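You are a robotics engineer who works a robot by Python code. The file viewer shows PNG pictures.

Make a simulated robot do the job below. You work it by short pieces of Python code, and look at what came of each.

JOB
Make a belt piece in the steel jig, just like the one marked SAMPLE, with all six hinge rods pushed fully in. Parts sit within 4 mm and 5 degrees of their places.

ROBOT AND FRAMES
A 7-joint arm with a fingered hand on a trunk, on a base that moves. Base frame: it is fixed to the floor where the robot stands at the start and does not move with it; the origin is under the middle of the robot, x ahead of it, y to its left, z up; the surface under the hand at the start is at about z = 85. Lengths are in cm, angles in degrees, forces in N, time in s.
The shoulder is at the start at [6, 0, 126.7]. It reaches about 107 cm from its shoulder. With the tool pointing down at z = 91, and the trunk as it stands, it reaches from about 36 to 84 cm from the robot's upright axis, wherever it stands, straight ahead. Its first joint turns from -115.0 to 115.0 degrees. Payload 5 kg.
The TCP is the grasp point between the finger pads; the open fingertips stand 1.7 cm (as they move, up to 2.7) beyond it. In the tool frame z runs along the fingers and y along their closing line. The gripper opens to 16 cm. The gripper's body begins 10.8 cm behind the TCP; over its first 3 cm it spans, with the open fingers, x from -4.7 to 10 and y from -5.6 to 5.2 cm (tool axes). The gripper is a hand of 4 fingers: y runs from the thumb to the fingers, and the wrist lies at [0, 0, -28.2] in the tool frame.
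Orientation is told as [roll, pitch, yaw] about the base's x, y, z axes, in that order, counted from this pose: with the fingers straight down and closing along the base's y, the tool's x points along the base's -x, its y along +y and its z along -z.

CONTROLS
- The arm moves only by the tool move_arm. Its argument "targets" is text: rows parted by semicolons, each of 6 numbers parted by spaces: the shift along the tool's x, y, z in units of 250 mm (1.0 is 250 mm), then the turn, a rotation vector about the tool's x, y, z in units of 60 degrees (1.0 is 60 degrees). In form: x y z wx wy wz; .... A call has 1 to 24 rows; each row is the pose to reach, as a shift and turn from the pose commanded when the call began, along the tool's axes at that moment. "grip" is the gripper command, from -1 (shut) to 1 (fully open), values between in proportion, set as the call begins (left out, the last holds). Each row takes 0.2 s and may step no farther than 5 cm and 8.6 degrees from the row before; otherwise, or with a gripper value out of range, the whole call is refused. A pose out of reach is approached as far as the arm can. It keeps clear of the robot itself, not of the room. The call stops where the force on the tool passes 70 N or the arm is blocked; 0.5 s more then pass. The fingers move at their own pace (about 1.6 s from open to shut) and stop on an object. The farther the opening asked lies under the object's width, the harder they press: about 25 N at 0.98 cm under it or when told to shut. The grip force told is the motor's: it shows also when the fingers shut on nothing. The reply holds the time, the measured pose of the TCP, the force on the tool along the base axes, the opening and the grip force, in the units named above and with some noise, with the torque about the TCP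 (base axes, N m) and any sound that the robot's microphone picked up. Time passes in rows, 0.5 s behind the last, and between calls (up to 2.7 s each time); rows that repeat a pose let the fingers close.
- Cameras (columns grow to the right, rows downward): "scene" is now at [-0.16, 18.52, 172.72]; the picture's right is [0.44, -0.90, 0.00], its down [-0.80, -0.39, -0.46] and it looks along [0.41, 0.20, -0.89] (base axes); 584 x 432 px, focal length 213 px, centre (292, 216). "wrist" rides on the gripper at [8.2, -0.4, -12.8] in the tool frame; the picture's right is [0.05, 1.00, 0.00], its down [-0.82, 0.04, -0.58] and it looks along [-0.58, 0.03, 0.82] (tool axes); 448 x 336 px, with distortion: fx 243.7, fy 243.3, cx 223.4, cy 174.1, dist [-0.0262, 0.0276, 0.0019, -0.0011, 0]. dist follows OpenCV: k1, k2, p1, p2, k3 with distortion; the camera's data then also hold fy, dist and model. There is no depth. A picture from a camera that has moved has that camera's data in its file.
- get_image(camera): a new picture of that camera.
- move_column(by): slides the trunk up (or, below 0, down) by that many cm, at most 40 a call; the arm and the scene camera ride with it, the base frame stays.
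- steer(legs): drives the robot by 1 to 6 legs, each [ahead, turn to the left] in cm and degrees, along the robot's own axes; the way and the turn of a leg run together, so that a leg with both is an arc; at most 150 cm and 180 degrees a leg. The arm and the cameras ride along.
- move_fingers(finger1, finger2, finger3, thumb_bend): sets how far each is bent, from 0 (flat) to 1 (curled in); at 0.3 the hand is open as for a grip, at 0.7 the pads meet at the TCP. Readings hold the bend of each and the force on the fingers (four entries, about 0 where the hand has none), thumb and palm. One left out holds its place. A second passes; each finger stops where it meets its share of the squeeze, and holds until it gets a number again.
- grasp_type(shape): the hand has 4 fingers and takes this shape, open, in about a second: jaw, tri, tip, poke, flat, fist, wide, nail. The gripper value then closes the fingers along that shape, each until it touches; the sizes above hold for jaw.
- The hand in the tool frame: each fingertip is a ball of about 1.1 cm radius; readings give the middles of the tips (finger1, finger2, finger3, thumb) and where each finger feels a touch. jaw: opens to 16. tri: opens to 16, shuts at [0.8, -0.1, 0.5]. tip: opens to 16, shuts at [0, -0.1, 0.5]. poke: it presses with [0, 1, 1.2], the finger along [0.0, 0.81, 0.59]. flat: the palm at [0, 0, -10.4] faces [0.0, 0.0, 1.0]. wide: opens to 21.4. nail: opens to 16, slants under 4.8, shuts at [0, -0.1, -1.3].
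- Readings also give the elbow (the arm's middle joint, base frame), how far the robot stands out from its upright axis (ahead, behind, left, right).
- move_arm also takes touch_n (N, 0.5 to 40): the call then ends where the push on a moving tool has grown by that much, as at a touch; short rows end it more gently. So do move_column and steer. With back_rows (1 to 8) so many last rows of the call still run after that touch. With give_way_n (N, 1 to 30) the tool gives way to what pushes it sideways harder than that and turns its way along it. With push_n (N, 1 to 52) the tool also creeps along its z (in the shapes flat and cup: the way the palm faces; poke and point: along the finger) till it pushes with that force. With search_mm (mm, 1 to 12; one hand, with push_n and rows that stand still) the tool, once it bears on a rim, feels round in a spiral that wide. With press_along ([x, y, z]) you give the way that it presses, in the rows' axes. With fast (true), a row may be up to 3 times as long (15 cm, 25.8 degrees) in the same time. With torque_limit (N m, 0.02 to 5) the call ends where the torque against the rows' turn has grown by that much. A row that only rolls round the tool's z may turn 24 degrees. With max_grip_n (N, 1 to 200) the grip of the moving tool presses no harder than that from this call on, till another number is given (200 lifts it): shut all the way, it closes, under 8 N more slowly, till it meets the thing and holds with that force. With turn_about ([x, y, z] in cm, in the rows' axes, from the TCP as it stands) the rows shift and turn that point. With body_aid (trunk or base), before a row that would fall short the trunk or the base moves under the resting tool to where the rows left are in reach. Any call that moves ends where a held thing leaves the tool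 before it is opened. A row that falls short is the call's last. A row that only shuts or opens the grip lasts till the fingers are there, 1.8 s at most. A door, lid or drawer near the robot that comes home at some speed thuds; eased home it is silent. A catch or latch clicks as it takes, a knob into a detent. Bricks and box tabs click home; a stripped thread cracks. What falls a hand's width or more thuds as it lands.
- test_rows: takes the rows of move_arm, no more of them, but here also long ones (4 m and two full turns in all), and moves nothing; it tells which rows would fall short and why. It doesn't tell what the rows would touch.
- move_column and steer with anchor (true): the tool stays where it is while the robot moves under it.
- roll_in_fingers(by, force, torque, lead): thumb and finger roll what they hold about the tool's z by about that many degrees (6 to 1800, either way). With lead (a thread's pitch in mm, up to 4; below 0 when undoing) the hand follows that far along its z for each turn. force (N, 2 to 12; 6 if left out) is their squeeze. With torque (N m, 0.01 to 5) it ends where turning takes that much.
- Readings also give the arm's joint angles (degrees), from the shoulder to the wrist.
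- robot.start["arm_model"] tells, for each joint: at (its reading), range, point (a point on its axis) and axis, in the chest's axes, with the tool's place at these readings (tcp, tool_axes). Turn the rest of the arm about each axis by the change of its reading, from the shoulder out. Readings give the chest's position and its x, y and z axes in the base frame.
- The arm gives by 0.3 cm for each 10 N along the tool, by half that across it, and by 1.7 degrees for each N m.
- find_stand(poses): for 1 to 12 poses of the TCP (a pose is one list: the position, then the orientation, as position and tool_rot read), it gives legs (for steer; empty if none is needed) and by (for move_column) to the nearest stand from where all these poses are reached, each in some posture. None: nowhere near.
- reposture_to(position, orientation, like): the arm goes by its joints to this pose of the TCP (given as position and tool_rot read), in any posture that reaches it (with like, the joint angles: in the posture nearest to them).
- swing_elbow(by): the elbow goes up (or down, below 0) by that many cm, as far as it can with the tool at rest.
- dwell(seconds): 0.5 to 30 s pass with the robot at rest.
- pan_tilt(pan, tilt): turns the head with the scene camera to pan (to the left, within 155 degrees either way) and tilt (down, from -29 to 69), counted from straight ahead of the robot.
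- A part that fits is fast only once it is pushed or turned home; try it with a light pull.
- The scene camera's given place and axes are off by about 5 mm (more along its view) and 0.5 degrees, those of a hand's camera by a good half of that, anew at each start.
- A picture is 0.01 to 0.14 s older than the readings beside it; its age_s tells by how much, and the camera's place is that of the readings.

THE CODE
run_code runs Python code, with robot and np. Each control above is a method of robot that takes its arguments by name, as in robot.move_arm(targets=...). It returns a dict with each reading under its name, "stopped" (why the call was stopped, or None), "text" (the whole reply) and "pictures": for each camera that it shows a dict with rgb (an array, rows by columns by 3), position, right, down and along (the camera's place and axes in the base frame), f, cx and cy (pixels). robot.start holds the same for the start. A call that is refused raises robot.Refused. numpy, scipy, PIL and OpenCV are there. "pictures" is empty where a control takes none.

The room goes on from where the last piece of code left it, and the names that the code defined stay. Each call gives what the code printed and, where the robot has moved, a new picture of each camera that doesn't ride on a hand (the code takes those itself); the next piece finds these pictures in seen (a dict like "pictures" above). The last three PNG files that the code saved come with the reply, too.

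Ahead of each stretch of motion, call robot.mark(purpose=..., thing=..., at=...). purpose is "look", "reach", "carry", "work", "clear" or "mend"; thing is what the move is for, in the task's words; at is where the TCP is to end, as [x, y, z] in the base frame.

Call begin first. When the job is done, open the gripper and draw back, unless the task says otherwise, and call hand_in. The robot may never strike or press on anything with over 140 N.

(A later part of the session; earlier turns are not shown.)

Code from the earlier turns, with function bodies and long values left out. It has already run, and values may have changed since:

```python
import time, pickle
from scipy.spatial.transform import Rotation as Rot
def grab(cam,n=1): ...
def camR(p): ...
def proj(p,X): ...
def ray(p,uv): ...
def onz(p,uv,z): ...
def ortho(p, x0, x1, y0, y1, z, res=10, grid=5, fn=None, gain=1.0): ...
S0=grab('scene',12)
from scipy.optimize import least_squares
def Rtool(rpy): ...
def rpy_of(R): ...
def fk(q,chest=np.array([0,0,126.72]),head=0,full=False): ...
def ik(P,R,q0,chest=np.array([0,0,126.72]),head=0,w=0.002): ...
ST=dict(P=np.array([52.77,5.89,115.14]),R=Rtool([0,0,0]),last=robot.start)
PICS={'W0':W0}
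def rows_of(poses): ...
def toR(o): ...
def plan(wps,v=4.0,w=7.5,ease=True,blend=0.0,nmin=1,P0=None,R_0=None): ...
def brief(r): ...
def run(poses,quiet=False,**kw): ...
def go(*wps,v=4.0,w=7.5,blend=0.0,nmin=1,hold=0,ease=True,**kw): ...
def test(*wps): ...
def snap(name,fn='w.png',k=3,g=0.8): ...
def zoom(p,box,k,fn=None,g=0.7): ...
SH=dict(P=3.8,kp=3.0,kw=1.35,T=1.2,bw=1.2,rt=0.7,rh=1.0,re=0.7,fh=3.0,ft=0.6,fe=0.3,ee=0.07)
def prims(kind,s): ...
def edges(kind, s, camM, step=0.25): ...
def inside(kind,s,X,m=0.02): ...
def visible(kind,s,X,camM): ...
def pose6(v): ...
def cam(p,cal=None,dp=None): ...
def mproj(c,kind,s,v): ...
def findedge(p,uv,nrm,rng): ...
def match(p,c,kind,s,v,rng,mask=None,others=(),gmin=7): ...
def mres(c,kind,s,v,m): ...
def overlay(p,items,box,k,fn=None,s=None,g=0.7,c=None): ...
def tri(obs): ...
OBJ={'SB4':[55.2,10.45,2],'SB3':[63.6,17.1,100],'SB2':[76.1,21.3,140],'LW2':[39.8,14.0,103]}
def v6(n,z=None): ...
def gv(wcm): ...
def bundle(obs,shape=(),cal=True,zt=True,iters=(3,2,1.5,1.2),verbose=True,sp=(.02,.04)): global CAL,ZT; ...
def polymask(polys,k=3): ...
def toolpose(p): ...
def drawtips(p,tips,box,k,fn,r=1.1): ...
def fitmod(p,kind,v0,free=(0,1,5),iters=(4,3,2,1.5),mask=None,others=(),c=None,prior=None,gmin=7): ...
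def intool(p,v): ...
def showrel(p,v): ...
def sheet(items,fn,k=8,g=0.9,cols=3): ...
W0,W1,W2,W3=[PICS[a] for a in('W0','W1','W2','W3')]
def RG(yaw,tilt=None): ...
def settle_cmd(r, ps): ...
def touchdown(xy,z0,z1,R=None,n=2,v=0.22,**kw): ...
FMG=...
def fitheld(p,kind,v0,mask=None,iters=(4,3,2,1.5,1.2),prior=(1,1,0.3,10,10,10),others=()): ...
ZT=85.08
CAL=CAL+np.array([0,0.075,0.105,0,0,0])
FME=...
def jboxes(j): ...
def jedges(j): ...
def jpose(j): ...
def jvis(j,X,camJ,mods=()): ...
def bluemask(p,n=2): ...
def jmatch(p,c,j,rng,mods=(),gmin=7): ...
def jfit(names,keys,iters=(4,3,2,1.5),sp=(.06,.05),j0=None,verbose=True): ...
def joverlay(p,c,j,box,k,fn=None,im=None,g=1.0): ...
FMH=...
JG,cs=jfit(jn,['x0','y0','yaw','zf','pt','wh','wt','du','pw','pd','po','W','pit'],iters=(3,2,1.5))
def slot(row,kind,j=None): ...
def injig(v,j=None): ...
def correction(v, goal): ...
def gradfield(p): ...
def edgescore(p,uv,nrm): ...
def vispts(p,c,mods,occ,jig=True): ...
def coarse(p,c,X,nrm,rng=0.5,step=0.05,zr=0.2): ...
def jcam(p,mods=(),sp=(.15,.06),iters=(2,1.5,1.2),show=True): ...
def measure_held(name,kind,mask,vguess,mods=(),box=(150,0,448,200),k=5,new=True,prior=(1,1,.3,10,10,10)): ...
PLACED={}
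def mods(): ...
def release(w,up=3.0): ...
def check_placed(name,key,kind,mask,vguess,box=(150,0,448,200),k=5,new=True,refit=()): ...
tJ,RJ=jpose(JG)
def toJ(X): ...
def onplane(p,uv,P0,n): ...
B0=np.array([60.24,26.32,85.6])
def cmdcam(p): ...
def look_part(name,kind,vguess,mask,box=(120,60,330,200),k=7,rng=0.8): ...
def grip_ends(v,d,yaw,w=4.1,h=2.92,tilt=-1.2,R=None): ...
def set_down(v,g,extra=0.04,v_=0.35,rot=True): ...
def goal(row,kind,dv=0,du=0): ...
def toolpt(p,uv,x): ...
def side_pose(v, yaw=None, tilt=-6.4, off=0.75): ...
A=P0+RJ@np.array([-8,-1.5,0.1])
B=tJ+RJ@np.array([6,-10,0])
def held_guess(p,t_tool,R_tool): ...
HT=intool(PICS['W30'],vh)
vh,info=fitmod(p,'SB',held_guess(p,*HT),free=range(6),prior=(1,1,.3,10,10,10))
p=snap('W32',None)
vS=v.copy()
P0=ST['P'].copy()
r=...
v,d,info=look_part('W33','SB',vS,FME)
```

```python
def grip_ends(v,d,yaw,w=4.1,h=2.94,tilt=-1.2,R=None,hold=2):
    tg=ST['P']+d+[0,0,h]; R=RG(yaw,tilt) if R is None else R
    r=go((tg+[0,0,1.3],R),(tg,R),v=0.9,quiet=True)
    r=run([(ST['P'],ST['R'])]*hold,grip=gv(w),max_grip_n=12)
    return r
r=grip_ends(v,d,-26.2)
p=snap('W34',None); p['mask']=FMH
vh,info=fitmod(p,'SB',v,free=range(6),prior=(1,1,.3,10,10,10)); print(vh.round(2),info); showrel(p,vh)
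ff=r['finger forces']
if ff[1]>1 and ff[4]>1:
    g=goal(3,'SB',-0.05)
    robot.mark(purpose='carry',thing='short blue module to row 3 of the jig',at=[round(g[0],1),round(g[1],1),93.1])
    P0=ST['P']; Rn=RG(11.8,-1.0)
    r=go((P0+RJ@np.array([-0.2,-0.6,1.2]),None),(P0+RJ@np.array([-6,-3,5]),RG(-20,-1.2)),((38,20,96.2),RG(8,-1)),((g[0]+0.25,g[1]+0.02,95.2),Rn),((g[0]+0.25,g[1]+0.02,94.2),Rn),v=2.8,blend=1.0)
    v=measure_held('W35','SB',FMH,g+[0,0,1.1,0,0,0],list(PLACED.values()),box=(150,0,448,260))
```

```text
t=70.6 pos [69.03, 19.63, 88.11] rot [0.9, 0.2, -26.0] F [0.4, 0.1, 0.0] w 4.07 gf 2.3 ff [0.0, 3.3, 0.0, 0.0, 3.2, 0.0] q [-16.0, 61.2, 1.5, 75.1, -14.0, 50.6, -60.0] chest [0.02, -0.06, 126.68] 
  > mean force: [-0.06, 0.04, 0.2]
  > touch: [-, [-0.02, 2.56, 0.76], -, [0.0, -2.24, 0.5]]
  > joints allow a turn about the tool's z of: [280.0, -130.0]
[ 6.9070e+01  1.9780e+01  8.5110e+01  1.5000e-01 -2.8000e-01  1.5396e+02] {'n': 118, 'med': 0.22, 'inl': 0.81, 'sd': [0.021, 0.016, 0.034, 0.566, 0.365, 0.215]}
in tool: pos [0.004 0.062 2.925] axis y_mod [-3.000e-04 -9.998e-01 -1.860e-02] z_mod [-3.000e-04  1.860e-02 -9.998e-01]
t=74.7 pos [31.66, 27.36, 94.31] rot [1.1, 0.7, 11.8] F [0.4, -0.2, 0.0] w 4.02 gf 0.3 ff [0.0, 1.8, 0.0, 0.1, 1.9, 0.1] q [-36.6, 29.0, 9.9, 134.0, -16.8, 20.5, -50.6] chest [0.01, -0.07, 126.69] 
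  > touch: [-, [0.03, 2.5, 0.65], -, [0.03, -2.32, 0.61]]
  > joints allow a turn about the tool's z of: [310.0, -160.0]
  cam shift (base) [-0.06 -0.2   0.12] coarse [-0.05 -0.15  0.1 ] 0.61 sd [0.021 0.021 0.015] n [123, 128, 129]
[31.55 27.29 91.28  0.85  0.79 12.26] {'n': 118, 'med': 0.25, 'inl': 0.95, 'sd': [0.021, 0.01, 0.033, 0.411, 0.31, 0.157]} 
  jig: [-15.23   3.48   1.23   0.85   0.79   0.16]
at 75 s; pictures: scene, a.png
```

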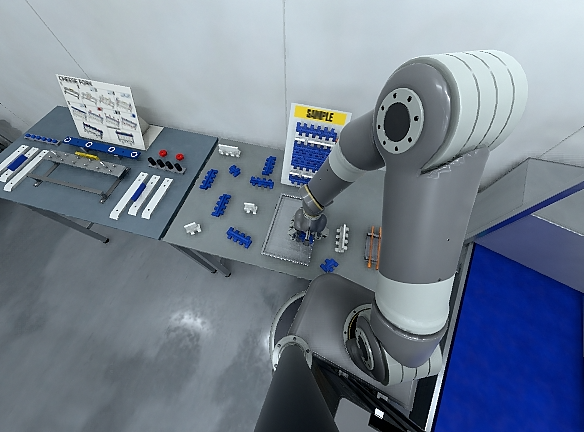

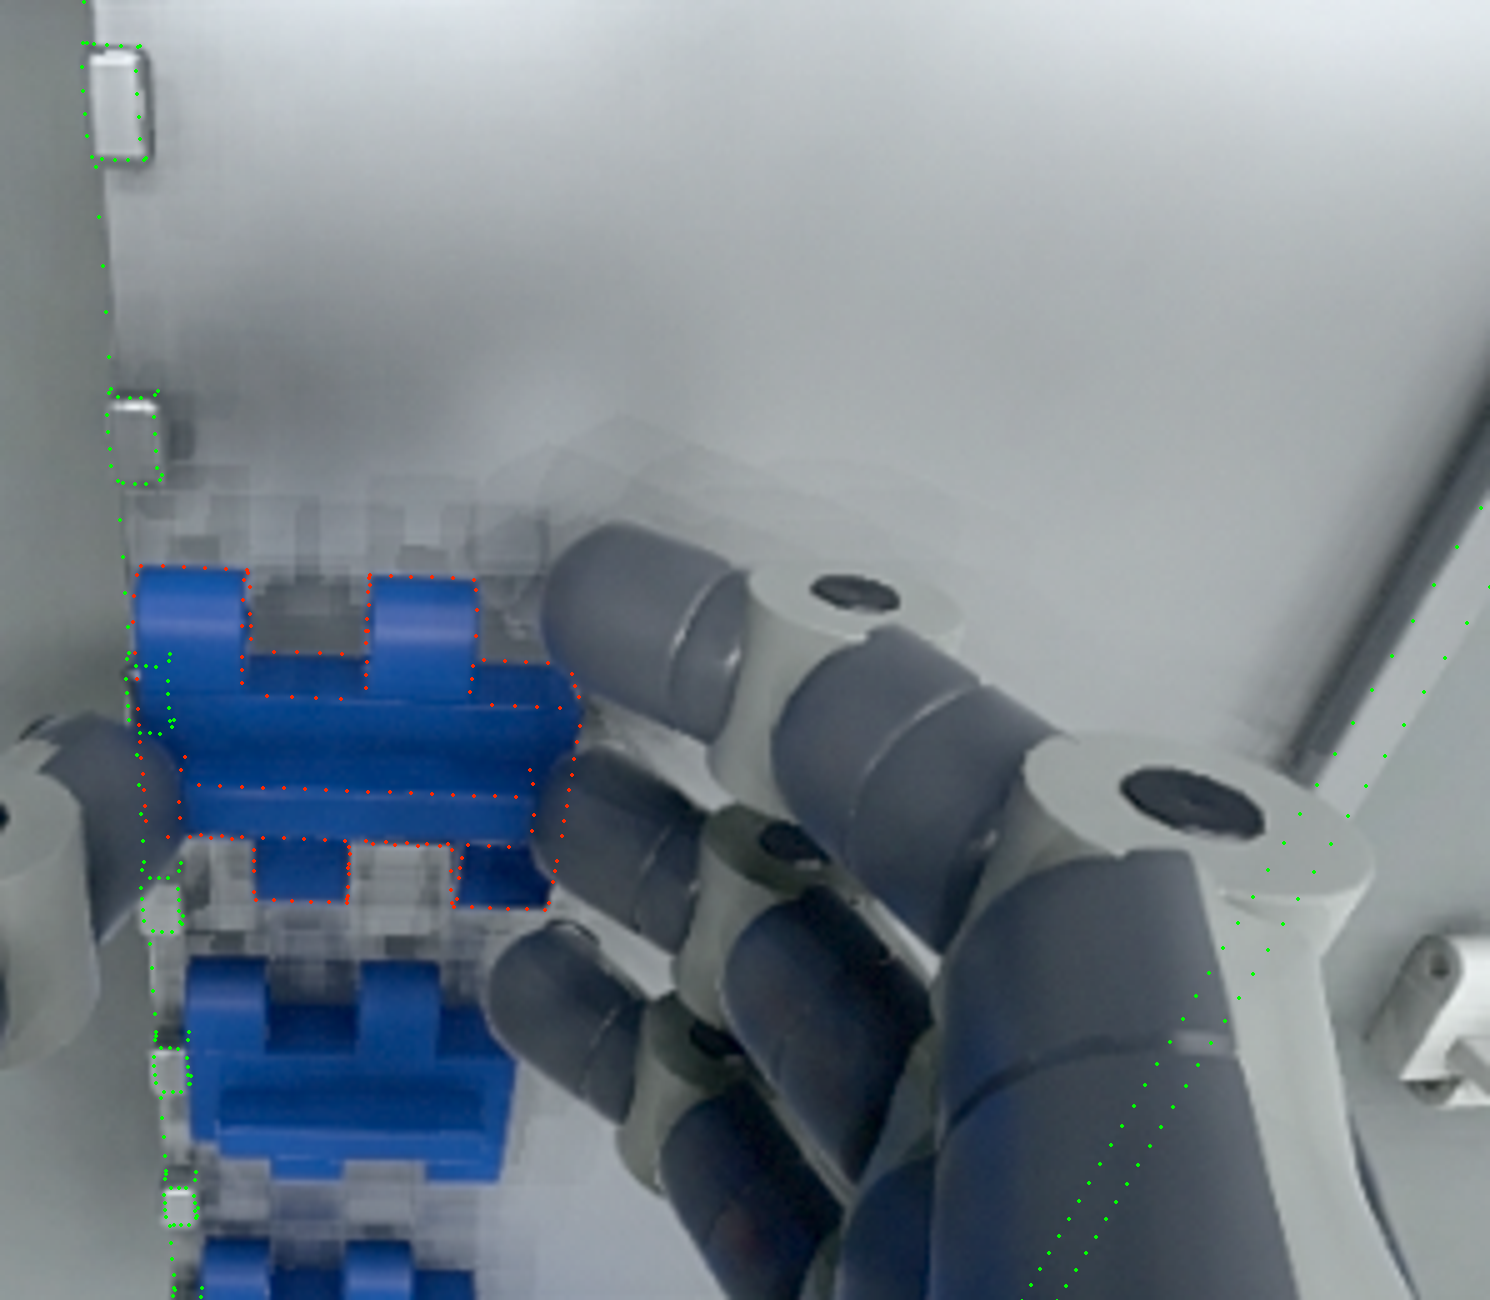

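```python
def refine(names,keys,iters=(2,1.5,1.2),sp=(.2,.08),fixmods=False):
    global JG
    pk=list(PLACED.keys()); nk=len(keys); nm=len(pk)
    x=np.r_[[JG[k] for k in keys],np.ravel([PLACED[k][1][[0,1,5]] for k in pk]),np.ravel([PICS[a].get('dpj',PICS[a].get('dp',np.zeros(6))) for a in names])]; xi=x.copy()
    sig=np.tile([sp[0]]*3+[sp[1]]*3,len(names)); o=nk+3*nm
    def un(x):
        j={**JG,**dict(zip(keys,x[:nk]))}
        return j,{k:np.array([x[nk+3*i],x[nk+3*i+1],j['zf'],0,0,x[nk+3*i+2]]) for i,k in enumerate(pk)},[cam(PICS[a],CAL,x[o+6*i:o+6*i+6]) for i,a in enumerate(names)]
    for rng in iters:
        j,vs,cs=un(x); data=[]
        for a,c in zip(names,cs):
            p=PICS[a]; seen_=[k for k in pk if k in p.get('keys',())]
            occ=[(PLACED[k][0],vs[k]) for k in seen_]+([(p['occ'][0][0],p['held'])] if 'held' in p else [])
            mj=jmatch(p,c,j,rng,occ); mm=[]
            for k in seen_:
                m=match(p,c,PLACED[k][0],SH,vs[k],rng,p.get('mask'),[q for q in occ if q[1] is not vs[k]]); mm.append((k,mproj(c,PLACED[k][0],SH,vs[k])[0][m[0]],m))
            data.append((mj,mm))
        X0=jedges(j)[0]; s0=x[:nk].copy(); D=np.array([(jedges({**j,k:j[k]+1e-3})[0]-X0)/1e-3 for k in keys]).reshape(nk,-1,3)
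        def f(x):
            j,vs,cs=un(x); t,R=jpose(j); X=(X0+np.tensordot(x[:nk]-s0,D,1))@R.T+t; ps={k:pose6(v) for k,v in vs.items()}; rr=[]
            for c,(mj,mm) in zip(cs,data):
                Xs=np.vstack([X[mj[0]]]+[Xm@ps[k][1].T+ps[k][0] for k,Xm,m in mm]); ms=[mj]+[m for _,_,m in mm]
                rr.append(np.sum((proj(c,Xs)-np.vstack([m[1] for m in ms]))*np.vstack([m[2] for m in ms]),1)*np.concatenate([m[3] for m in ms]))
            r=np.concatenate(rr)/0.6
            return np.r_[np.sign(r)*np.sqrt(np.log1p(r*r)),(x[:o]-xi[:o])/0.5,x[o:]/sig]
        x=least_squares(f,x,max_nfev=6).x
    j,vs,cs=un(x); JG=j
    for k in pk: PLACED[k]=(PLACED[k][0],vs[k])
    for i,a in enumerate(names): PICS[a]['dpj']=x[o+6*i:o+6*i+6]
    print({k:round(float(JG[k]),3) for k in keys}); report()
    print({a:x[o+6*i:o+6*i+6].round(2).tolist() for i,a in enumerate(names)})
def report():
    for k in sorted(PLACED): e=injig(PLACED[k][1]); s=injig(slot(k[0],PLACED[k][0])); print(' ',k,'du %.2f dv %.2f yaw %.2f'%(e[0]-s[0],e[1]-s[1],e[5]))
for a in ('W21','W24','W25'): PICS[a]['keys']=[(7,'S')]
for a in ('W26','W35'): PICS[a]['keys']=[(7,'S'),(5,'S')]
t=time.time()
refine(['W0','W2','W9','W16','W18','W19','W20','W21','W24','W25','W26','W35'],['yaw','wt','du','pw','pd','po','W','pit','wh'])
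tJ,RJ=jpose(JG); print(time.time()-t)
v=measure_held('W35','SB',FMH,v,list(PLACED.values()),box=(150,0,448,260),new=False)
```

```text
{'yaw': 11.682, 'wt': 0.871, 'du': 2.729, 'pw': 1.069, 'pd': 0.616, 'po': 0.028, 'W': 18.818, 'pit': 3.797, 'wh': 0.704}
  (5, 'S') du 0.02 dv -0.11 yaw 0.32
  (7, 'S') du 0.11 dv -0.02 yaw 0.28
{'W0': [-0.04, -0.01, 0.0, 0.01, -0.02, 0.02], 'W2': [0.06, 0.01, 0.03, 0.0, 0.01, 0.01], 'W9': [-0.04, 0.04, 0.02, -0.01, 0.01, 0.11], 'W16': [0.06, -0.11, 0.03, 0.01, -0.0, -0.0], 'W18': [-0.18, -0.04, 0.05, 0.01, -0.03, 0.01], 'W19': [-0.27, -0.06, -0.12, 0.02, -0.01, -0.03], 'W20': [-0.01, -0.15, -0.17, 0.02, -0.02, -0.02], 'W21': [-0.1, -0.09, -0.07, 0.0, 0.01, -0.07], 'W24': [-0.06, -0.09, -0.0, 0.02, 0.03, 0.04], 'W25': [-0.18, -0.07, -0.02, 0.03, 0.07, -0.02], 'W26': [-0.06, -0.23, -0.1, -0.01, -0.03, 0.02], 'W35': [-0.13, 0.06, -0.11, 0.06, 0.07, 0.03]}
10.939041137695312
  cam shift (base) [-0.   -0.13  0.13] coarse [ 0.  -0.1  0.1] 0.63 sd [0.019 0.02  0.014] n [130, 128, 129]
[31.6  27.36 91.28  0.89  0.83 12.19] {'n': 118, 'med': 0.23, 'inl': 0.91, 'sd': [0.021, 0.01, 0.032, 0.411, 0.308, 0.157]} 
  jig: [-15.19   3.43   1.23   0.89   0.83   0.51]
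at 75 s; pictures: a.png
```

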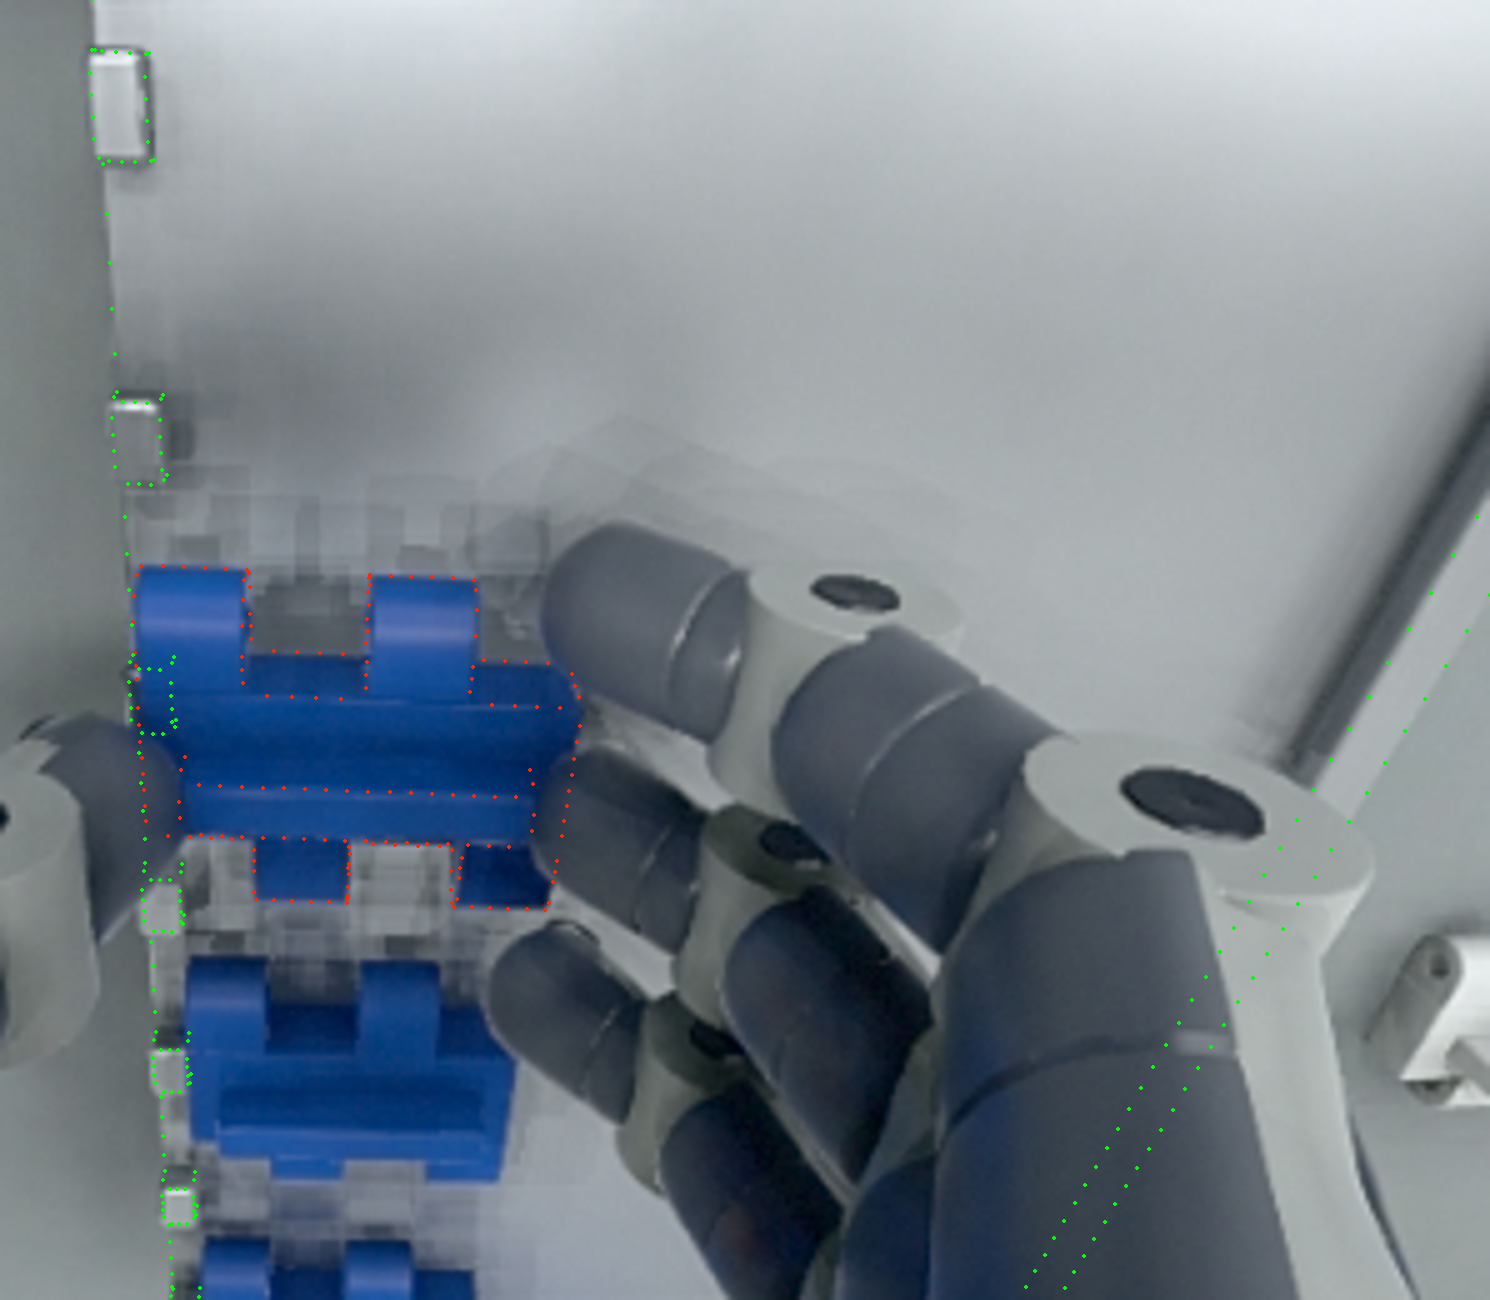

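```python
VC=9.73; PIT=3.8
def slot(row,kind,j=None):
    j=j or JG; right=(row%2==1)==(kind[0]=='S'); L=3 if kind[0]=='S' else 6
    v=VC-9+L if right else VC+9-L
    t,R=jpose(j); P=t+R@np.array([-(7-row)*PIT,v,0]); return np.r_[P,0,0,j['yaw']]
def landing(v,hg=2.3):
    t,R=pose6(v); top=t+R@np.array([0,0,hg]); return np.r_[top-[0,0,hg],0,0,v[5]]
def place_level(name,key,kind,v,g,mask,maskopen,wopen,box=(150,0,448,260),tol=0.1,hg=2.3):
    r=set_down(landing(v,hg),g)
    v=measure_held(name+'a',kind,mask,g,list(PLACED.values()),box=box); PICS[name+'a']['keys']=list(PLACED)
    e=injig(v)-injig(g); print('error',e.round(2))
    if abs(e[2])<0.15 and np.hypot(e[0],e[1])<tol and abs(e[5])<0.8:
        robot.mark(purpose='clear',thing='module in row %d'%key[0],at=(ST['P']+[0,0,3]).round(1).tolist())
        r=release(wopen)
        v=check_placed(name+'b',key,kind,maskopen,v,box=box); PICS[name+'b']['keys']=list(PLACED); report()
    return v
g=goal(3,'SB',-0.01)
v=place_level('W36',(3,'S'),'SB',v,g,FMH,FME,5.7)
```

```text
t=75.9 pos [31.59, 27.75, 93.06] rot [1.1, 0.2, 11.4] F [1.1, 0.1, 2.2] w 4.06 gf 0.6 ff [0.0, 2.1, 0.0, 0.1, 3.0, 0.0] q [-38.5, 30.9, 8.5, 133.7, -16.8, 17.8, -48.2] chest [0.03, -0.05, 126.7] 
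  > touch: [-, [0.01, 2.5, 0.79], -, [0.01, -2.53, 0.69]]
  > joints allow a turn about the tool's z of: [310.0, -160.0]
  cam shift (base) [ 0.01 -0.26  0.06] coarse [ 0.   -0.25  0.1 ] 0.61 sd [0.018 0.019 0.014] n [127, 120, 129]
[31.56 27.74 90.05  0.1   0.17 11.63] {'n': 114, 'med': 0.2, 'inl': 0.9, 'sd': [0.024, 0.011, 0.035, 0.448, 0.324, 0.175]} 
  jig: [-15.16   3.81   0.     0.1    0.17  -0.05]
error [ 0.04  0.09  0.    0.1   0.17 -0.05]
t=78.5 pos [31.81, 27.81, 95.9] rot [1.3, 0.2, 11.3] F [0.6, -0.9, 0.4] w 5.55 gf 0.0 ff [0.0, 0.0, 0.0, 0.0, 0.0, 0.1] q [-37.8, 26.3, 9.2, 134.2, -14.6, 22.4, -52.6] chest [-0.02, 0.02, 126.72] 
  > joints allow a turn about the tool's z of: [300.0, -160.0]
  cam shift (base) [-0.06 -0.15 -0.07] coarse [-0.1  -0.15 -0.1 ] 0.64 sd [0.02  0.019 0.014] n [185, 134, 134]
(3, 'S') {'n': 146, 'med': 0.2, 'inl': 0.89, 'sd': [0.015, 0.006, 0.029, 0.145]} jig: [-15.18   3.83   0.     0.     0.    -0.23] goal [-15.2    3.73]
  (3, 'S') du 0.02 dv 0.10 yaw -0.23
  (5, 'S') du -0.00 dv -0.07 yaw 0.32
  (7, 'S') du 0.11 dv 0.02 yaw 0.28
at 78 s; pictures: scene, a.png
```

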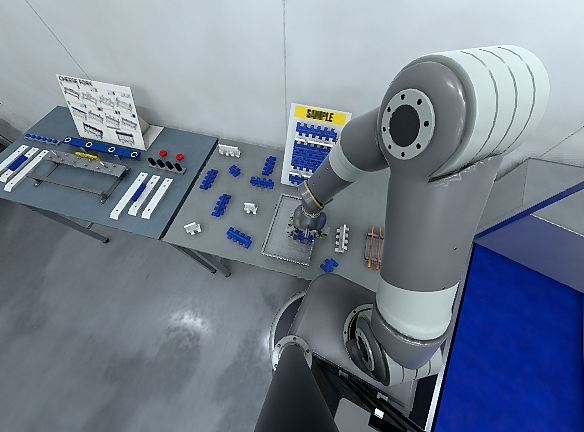

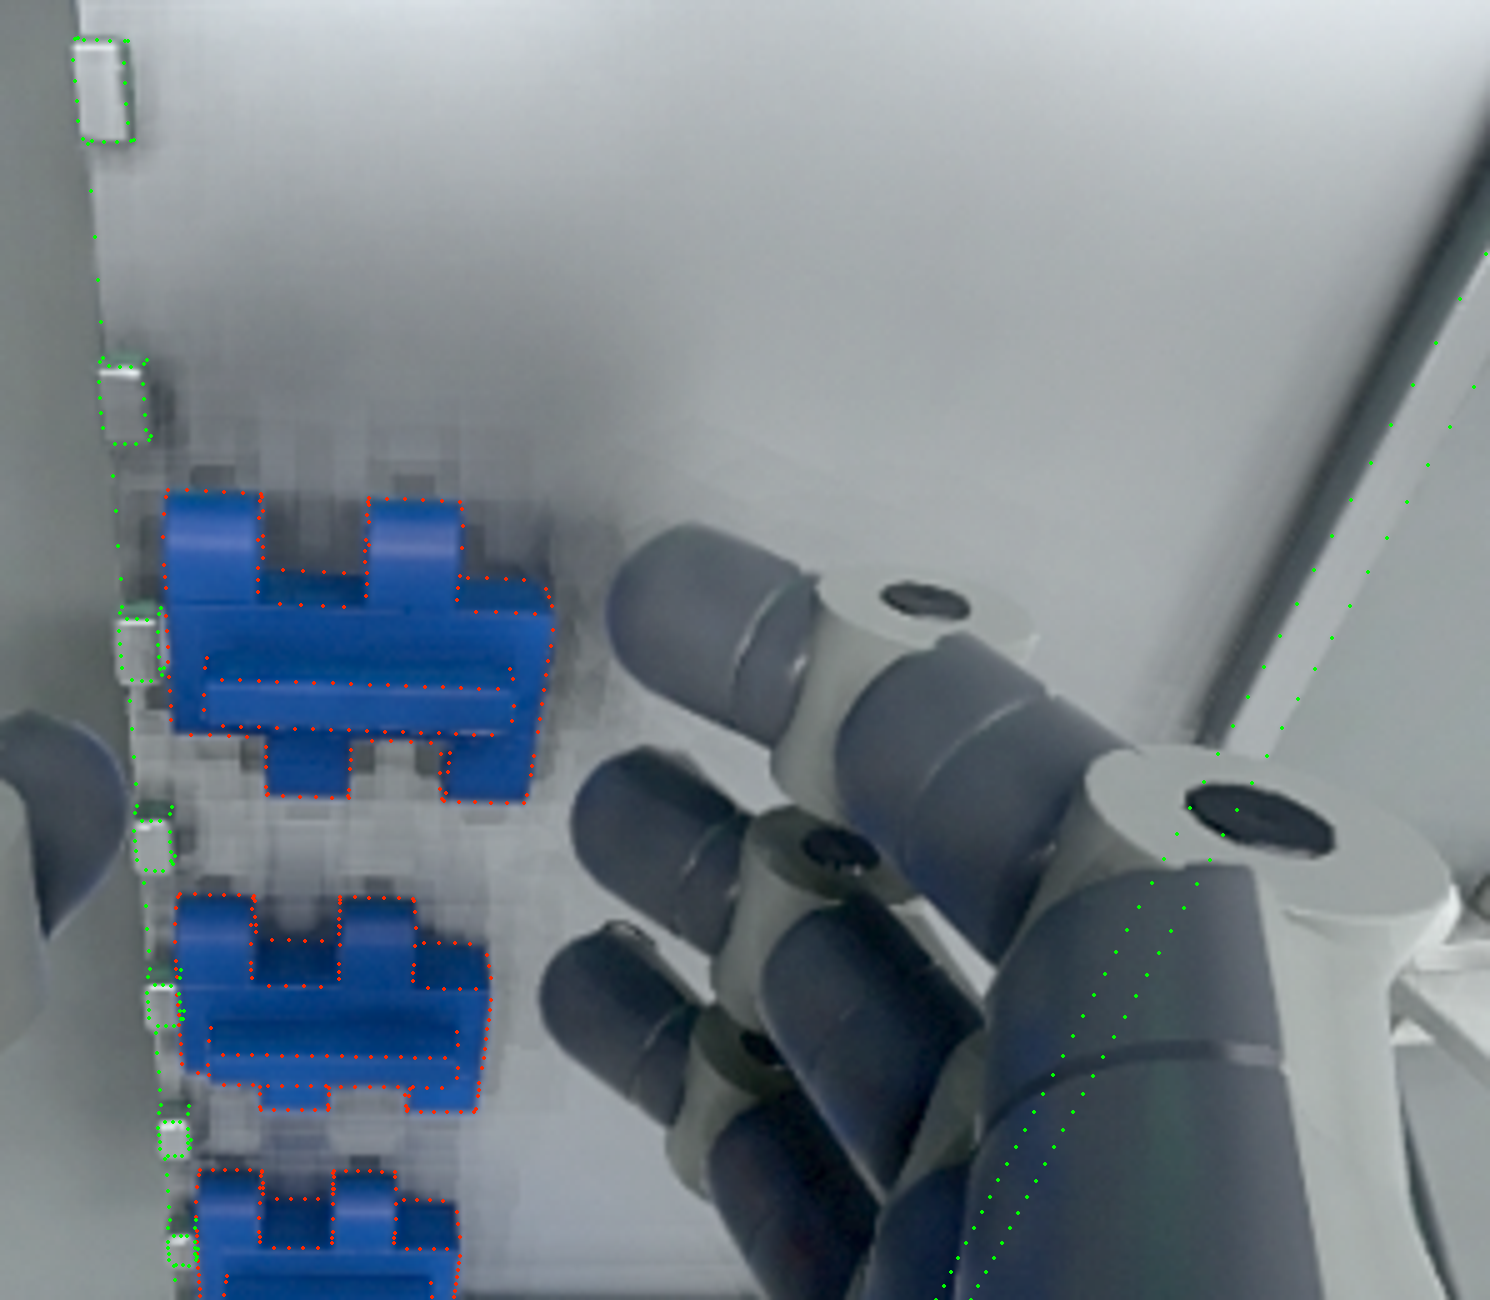

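```python
p=PICS['W36b']; vm=PLACED[(3,'S')][1]
def tcp_vis(p):
    # TCP in the frame of the registered camera
    c=p['c']; c0=cam(p); P,R=toolpose(p); return P+(c['position']-c0['position'])
Pv=tcp_vis(p); print(toJ(Pv).round(2),injig(vm).round(2),toJ(ST['P']).round(2),ST['last']['fingertips'])
off=ST['P']-Pv
def J(u,v,z): return tJ+RJ@np.array([u,v,z])
e=injig(vm); vend=e[1]+2.31
v_touch=vend-(3.87-1.1)
robot.mark(purpose='mend',thing='short blue module in row 3',at=(J(e[0],v_touch-0.17,3.02)+off).round(1).tolist())
r=go((J(e[0],v_touch+0.25,3.6)+off,None),(J(e[0],v_touch+0.2,3.02)+off,None),v=1.0,quiet=True)
r=go((J(e[0],v_touch-0.16,3.02)+off,None),v=0.13,ease=False)
p=snap('W37',None); p['mask']=FME; p['occ']=[('SB',vm)]; oth=[kv for k,kv in PLACED.items() if k!=(3,'S')]
c=jcam(p,oth); v,info=fitmod(p,'SB',vm,free=(0,1,5),c=c,others=oth,iters=(3,2,1.5)); print(injig(v).round(2),info)
im=overlay(p,[('SB',v)],(150,60,330,220),7,None,g=0.65,c=c); joverlay(p,c,JG,(150,60,330,220),7,'a.png',im=im)
```

```text
[-15.09   3.76   5.86] [-15.18   3.83   0.     0.     0.    -0.23] [-15.06   3.91   5.88] [[3.06, 3.95, 0.62], [-0.01, 3.92, 0.74], [-3.06, 3.87, 0.76], [-0.01, -4.19, 0.49]]
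t=80.5 pos [31.68, 27.27, 93.1] rot [1.1, 0.2, 11.4] F [0.1, 1.0, -0.1] w 5.54 gf 0.1 ff [0.0, 0.1, 0.0, 0.0, 0.0, 0.0] q [-38.8, 30.5, 7.6, 134.3, -14.8, 17.5, -50.4] chest [-0.02, 0.04, 126.72] 
  > joints allow a turn about the tool's z of: [310.0, -160.0]
  cam shift (base) [ 0.05 -0.13  0.01] coarse [ 0.05 -0.1  -0.  ] 0.64 sd [0.018 0.018 0.014] n [150, 123, 132]
[-15.19   3.81   0.     0.     0.    -0.05] {'n': 136, 'med': 0.21, 'inl': 0.9, 'sd': [0.006, 0.005, 0.132]}
at 81 s; pictures: scene, a.png
```

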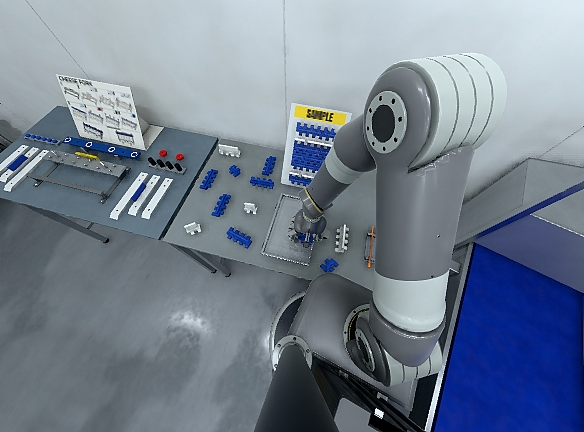

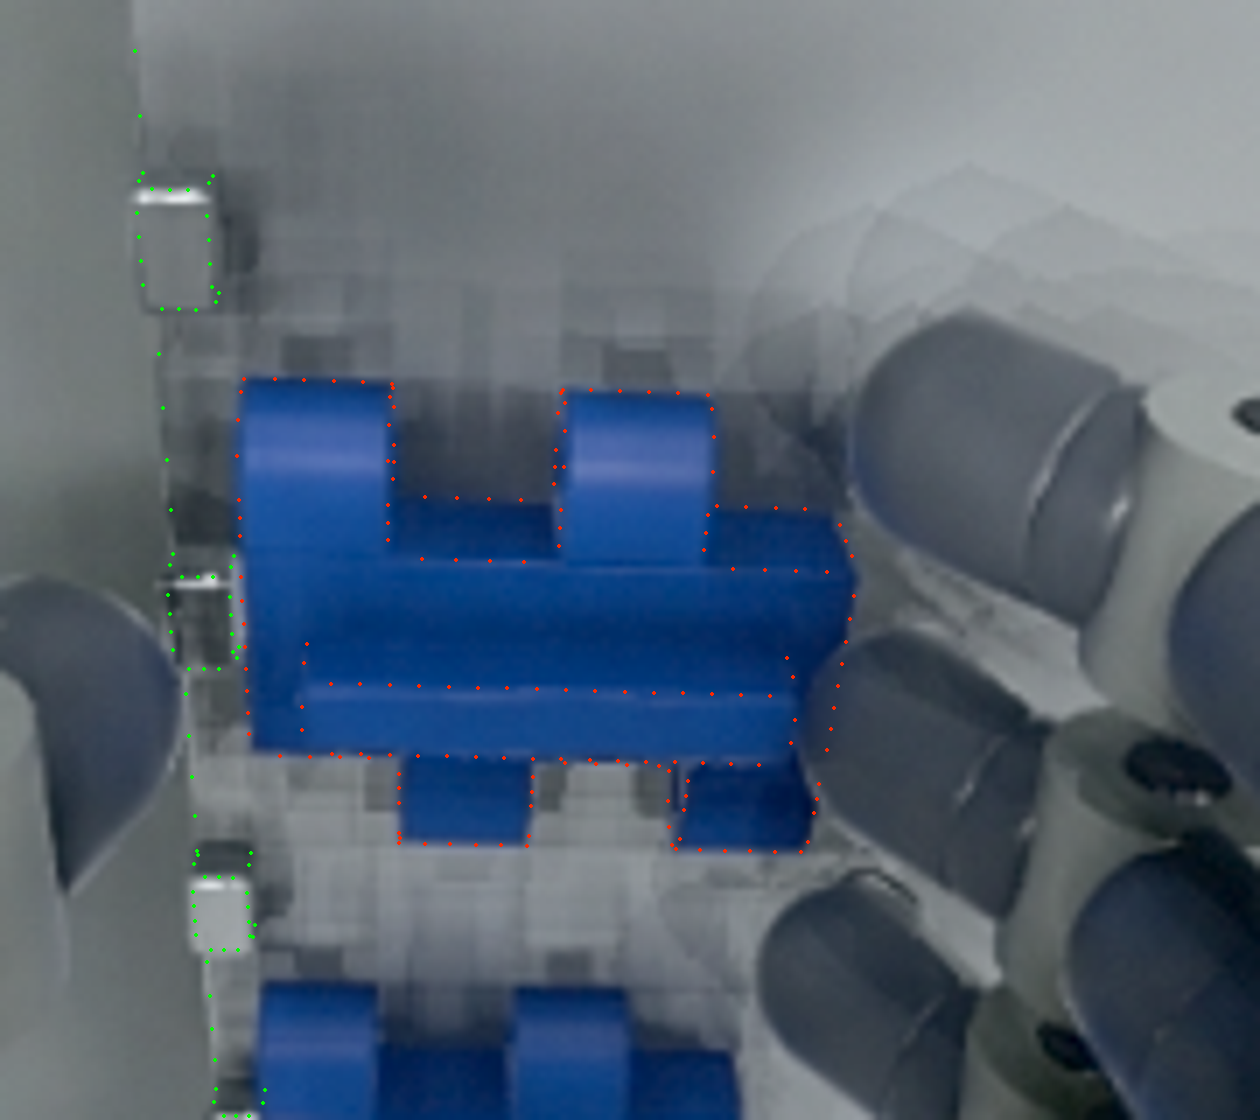

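```python
r=go((ST['P']-0.17*RJ[:,1],None),nmin=2,ease=False)
p=snap('W38',None); p['mask']=FME; p['occ']=[('SB',vm)]
c=jcam(p,oth); v,info=fitmod(p,'SB',v,free=(0,1,5),c=c,others=oth,iters=(3,2,1.5)); print(injig(v).round(2),info)
im=overlay(p,[('SB',v)],(150,60,330,220),7,None,g=0.65,c=c); joverlay(p,c,JG,(150,60,330,220),7,'a.png',im=im)
```

```text
t=81.4 pos [31.76, 27.06, 93.21] rot [1.1, 0.2, 11.4] F [-1.0, 0.2, -0.4] w 5.63 gf 0.0 ff [0.1, 0.1, 0.0, 0.0, 0.1, 0.0] q [-38.5, 30.3, 7.6, 134.5, -14.9, 17.4, -50.5] chest [-0.02, 0.06, 126.72] 
  > joints allow a turn about the tool's z of: [310.0, -160.0]
  cam shift (base) [-0.06 -0.14  0.02] coarse [ 0.  -0.1 -0. ] 0.62 sd [0.018 0.019 0.016] n [147, 121, 131]
[-15.17   3.65   0.     0.     0.     0.88] {'n': 139, 'med': 0.2, 'inl': 0.9, 'sd': [0.006, 0.005, 0.138]}
at 81 s; pictures: scene, a.png
```

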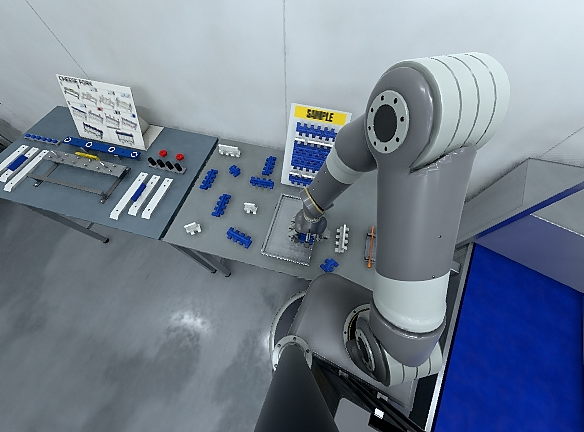

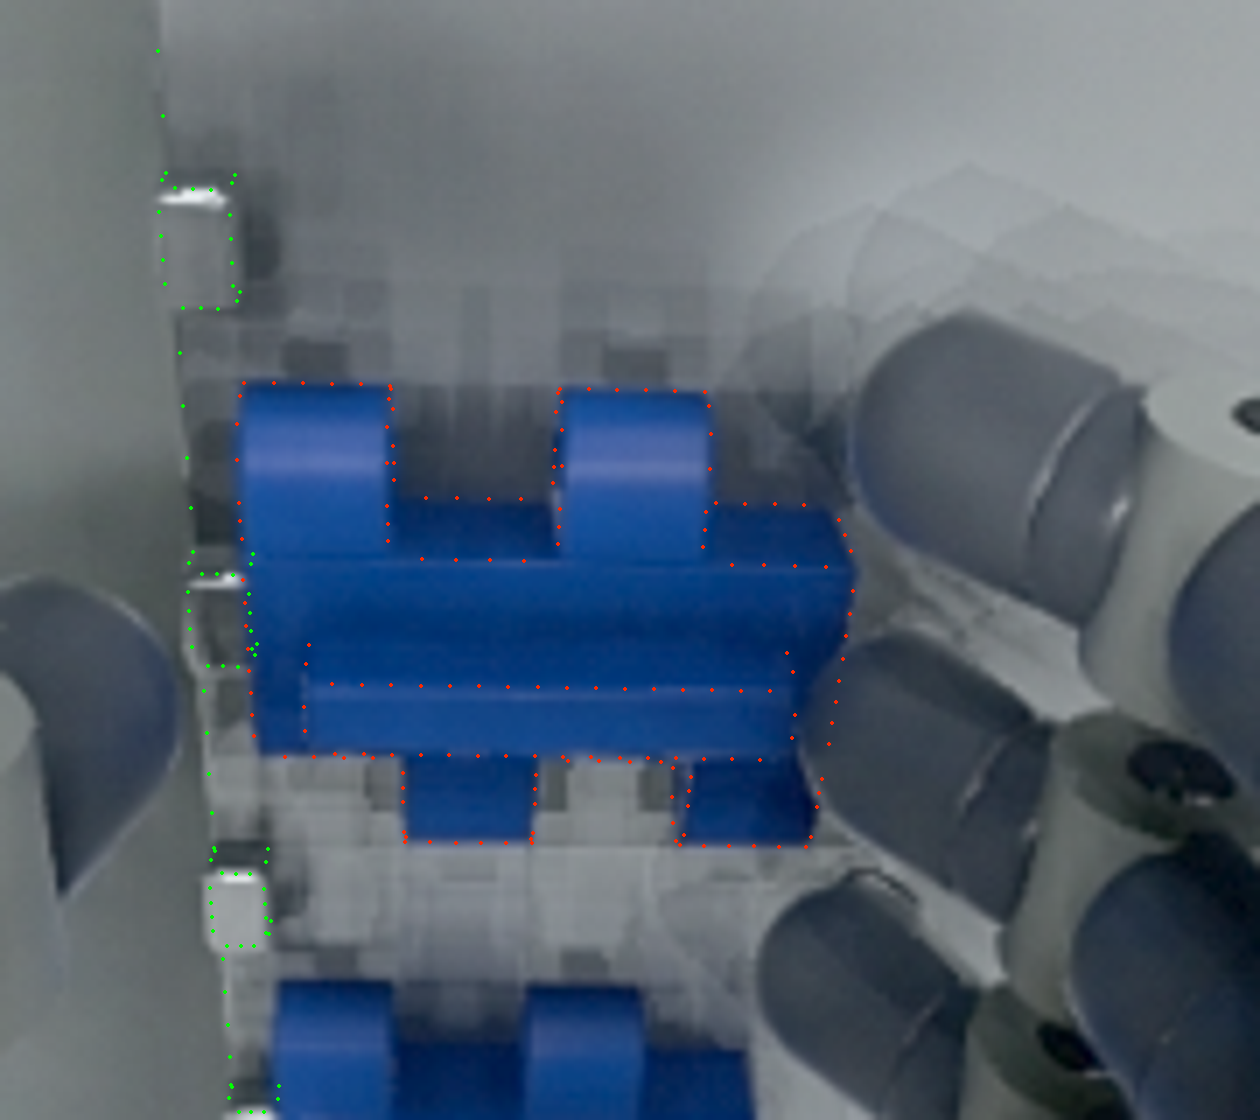

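```python
PLACED[(3,'S')]=('SB',v)
def scenefit(p,kind,x,y,yaws,rng=1.5):
    best=None
    for a in yaws:
        v0=np.array([x,y,ZT,0,0,a],float); X,Tn,tag,camM,t,R=mproj(p,kind,SH,v0); vis=visible(kind,SH,X,camM); Xw=X[vis]@R.T+t
        uv=proj(p,Xw); d=proj(p,Xw+0.01*Tn[vis]@R.T)-uv; ln=np.linalg.norm(d,axis=1)+1e-9; nrm=np.c_[-d[:,1],d[:,0]]/ln[:,None]
        g=np.arange(-rng,rng+.01,0.15); D=np.array(np.meshgrid(g,g,[0])).reshape(3,-1).T
        sc=edgescore(p,proj(p,Xw[None]+D[:,None]),nrm[None]).mean(1)
        if best is None or sc.max()>best[0]: best=(sc.max(),np.r_[v0[:3]+D[np.argmax(sc)],0,0,a])
    v,info=fitmod(p,kind,best[1],c=p,iters=(1.2,1.0))
    return v,info
SC={}
for k,(x,y,a) in {'SB3':(63,17,103),'LW2':(39.3,13.8,105),'SB4':(54.5,10.5,6),'SB5':(26,14.7,65),'LB1':(61.3,61.8,100),'LB2':(50.3,60,10),'LB3':(40.5,85,98),'LB4':(30.7,71,99),'LB5':(20.3,54.5,-1),'SB1':(50.7,76.5,-22),'LW1':(60,84.5,10),'SW1':(34.8,56.5,12),'SW2':(14.7,74,20)}.items():
    v_,info=scenefit(S0,k[:2],x,y,np.arange(a-14,a+15,2)); SC[k]=v_; print(k,v_.round(2)[[0,1,5]],info['med'],toJ(v_[:3]).round(1)[:2],np.round(OBJ.get(k,[]),2))
overlay(S0,[(k[:2],v_) for k,v_ in SC.items()],(175,135,375,285),7,'a.png',c=S0,g=0.8)
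v1,info=fitmod(W1,'SB',SC['SB5']+[0.7,-0.1,0,0,0,0],iters=(6,4,3,2)); print(v1.round(2),info)
for yaw in (SC['SB5'][5],SC['SB5'][5]-180):
    test(((29,19,97),RG(yaw/2,-1.2)),((26.5,14.6,92),RG(yaw,-1.2)),((26.5,14.6,88),RG(yaw,-1.2)))
```

```text
SB3 [ 62.45  17.4  101.52] 0.11 [ 13.  -12.6] [ 63.34  17.36 103.24]
LW2 [ 39.2   13.79 104.86] 0.2 [-10.5 -11.4] [ 39.8   13.48 105.44]
SB4 [54.17 10.76  6.66] 0.19 [  3.5 -17.4] [55.   10.53  6.44]
SB5 [26.22 14.62 71.06] 0.22 [-23.  -8.] []
LB1 [ 61.45  62.08 104.9 ] 0.19 [21.1 31.4] []
LB2 [50.4  60.01 14.89] 0.2 [ 9.8 31.6] []
LB3 [ 40.45  85.1  102.26] 0.15 [ 5.2 58.2] []
LB4 [ 30.59  70.81 101.84] 0.12 [-7.4 46.2] []
LB5 [20.41 54.51 -1.93] 0.13 [-20.7  32.3] []
SB1 [ 50.67  76.4  -14.88] 0.13 [13.4 47.6] []
LW1 [60.71 85.91 14.82] 0.4 [25.2 54.9] []
SW1 [35.17 57.36 18.6 ] 0.21 [-5.6 32.1] []
SW2 [15.09 75.12 45.41] 0.37 [-21.7  53.5] []
[26.79 14.12 85.08  0.    0.   70.47] {'n': 47, 'med': 0.1, 'inl': 0.94, 'sd': [0.011, 0.019, 0.488]}
would fall short: row 2, 3 (row 2: joint 4 at its end (1 is at the shoulder); short by 6.5 cm and 32.0 degrees; the last pose is in reach with the trunk moved by 5.0 cm; with body_aid the robot looks for a place from which the rows are in reach)
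fingertips at the last pose, as now bent (base frame): [[21.9, 12.9, 87.6], [22.8, 15.8, 87.5], [23.8, 18.6, 87.5], [30.4, 13.2, 87.6]]
would fall short: row 1, 2, 3 (row 1: joint 4 at its end (1 is at the shoulder); short by 0.5 cm and 2.0 degrees; the last pose is in reach with the trunk moved by 10.0 cm; with body_aid the robot looks for a place from which the rows are in reach)
fingertips at the last pose, as now bent (base frame): [[31.2, 16.1, 87.6], [30.2, 13.2, 87.5], [29.3, 10.4, 87.5], [22.7, 15.8, 87.6]]
at 81 s; pictures: scene, a.png
```

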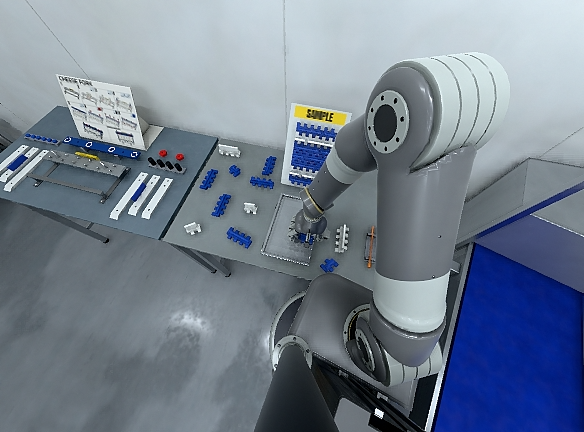

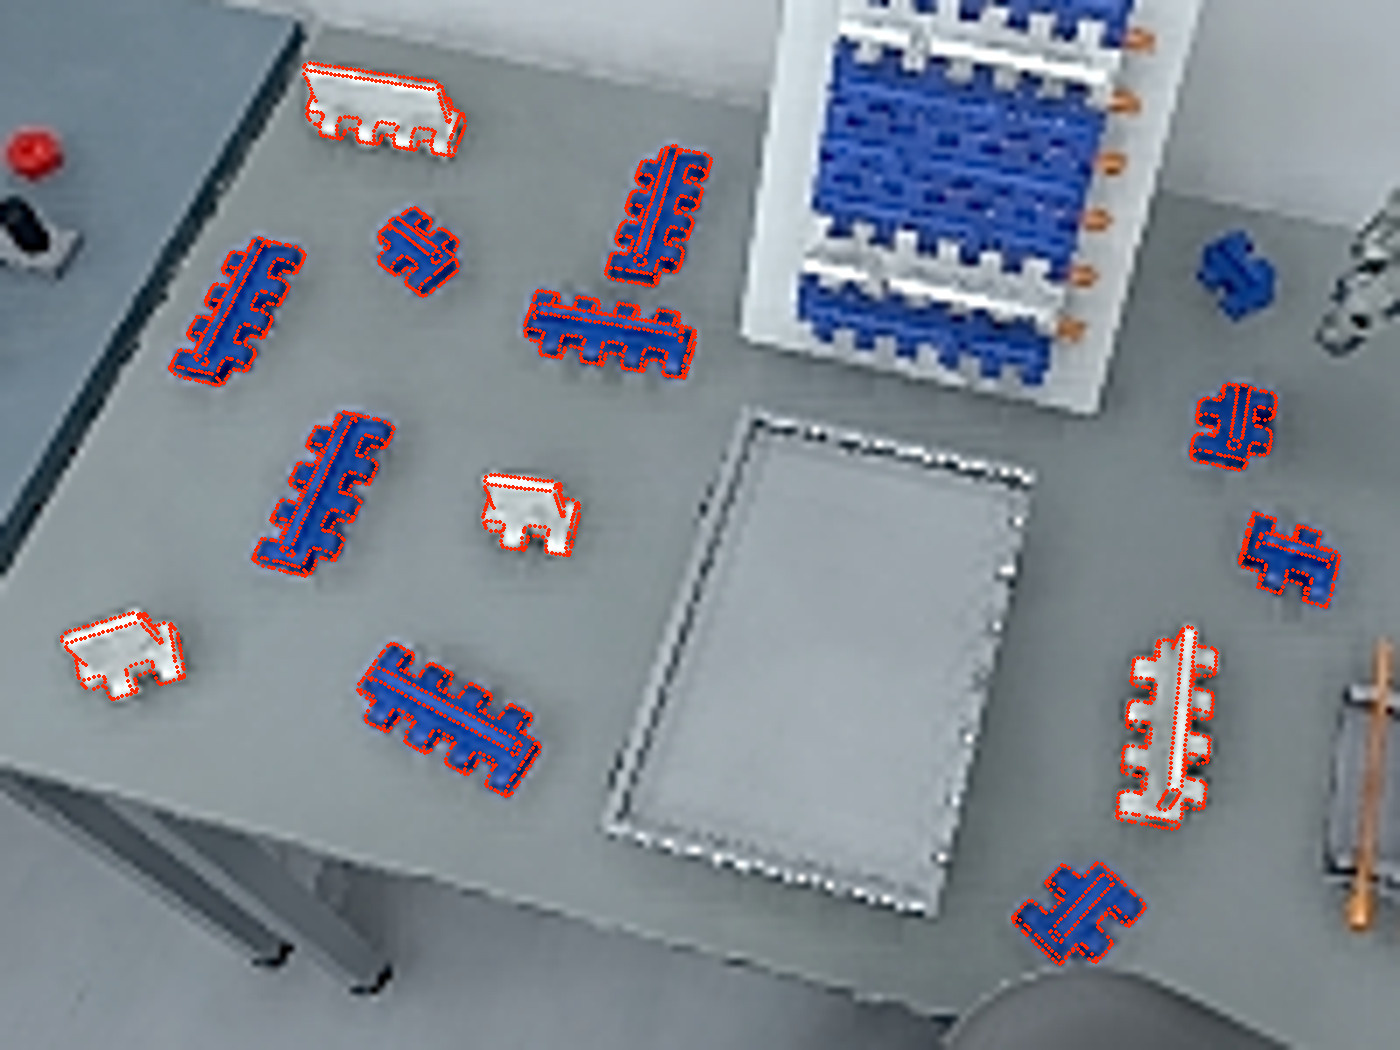

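```python
robot.mark(purpose='reach',thing='fourth short blue module',at=[26.8,14.1,88.0])
r=go((ST['P']+0.45*RJ[:,1]+[0,0,0.15],None),(ST['P']+0.45*RJ[:,1]+[0,0,1.2],None),v=0.6,ease=False,quiet=True)
z0=r['chest position'][2]
r=robot.move_column(by=8); ST['last']=r; brief(r); ST['P']=ST['P']+[0,0,r['chest position'][2]-z0]; print(ST['P'])
test(((28,16,97),RG(55,-1.2)),((26.9,14.1,90.5),RG(70.5,-1.2)),((26.9,14.1,88),RG(70.5,-1.2)))
```

```text
t=83.8 pos [31.66, 27.58, 102.38] rot [1.1, 0.2, 11.4] F [0.4, 0.2, 0.0] w 5.73 gf 0.0 ff [0.1, 0.1, 0.0, 0.0, 0.0, 0.0] q [-38.6, 28.5, 8.1, 134.3, -14.4, 19.7, -51.6] chest [0.03, 0.08, 134.63] 
[ 31.60002068  27.57589421 102.20537054]
would fall short: row 1, 2 (row 1: joint 4 at its end (1 is at the shoulder); short by 1.0 cm and 3.0 degrees; another posture of the arm reaches the last pose; with body_aid the robot looks for a place from which the rows are in reach)
fingertips at the last pose, as now bent (base frame): [[22.2, 12.4, 87.8], [23.2, 15.3, 87.8], [24.2, 18.1, 87.6], [30.7, 12.6, 87.7]]
at 84 s; pictures: scene
```

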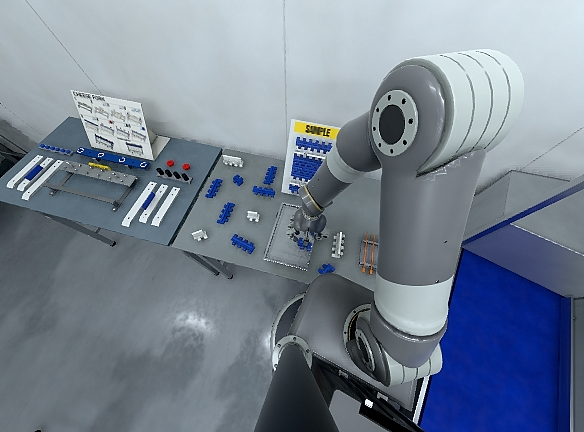

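```python
_,_,pts=fk([0,30,0,147,0,30,0],full=True); print(np.linalg.norm(pts[5]-pts[1]))
def testp(ps):
    print(robot.test_rows(targets=rows_of(ps[-24:]))['text'].split('\n')[0])
ps=plan([((31.5,18.5,98),RG(45,-1.2)),((28.2,14.5,93),RG(68,-1.2)),((26.9,14.1,89.9),RG(70.4,-1.2))],v=3,blend=0.8)
testp(ps)
```

```text
29.745833192155924
every row is in reach
at 84 s; pictures: scene
```

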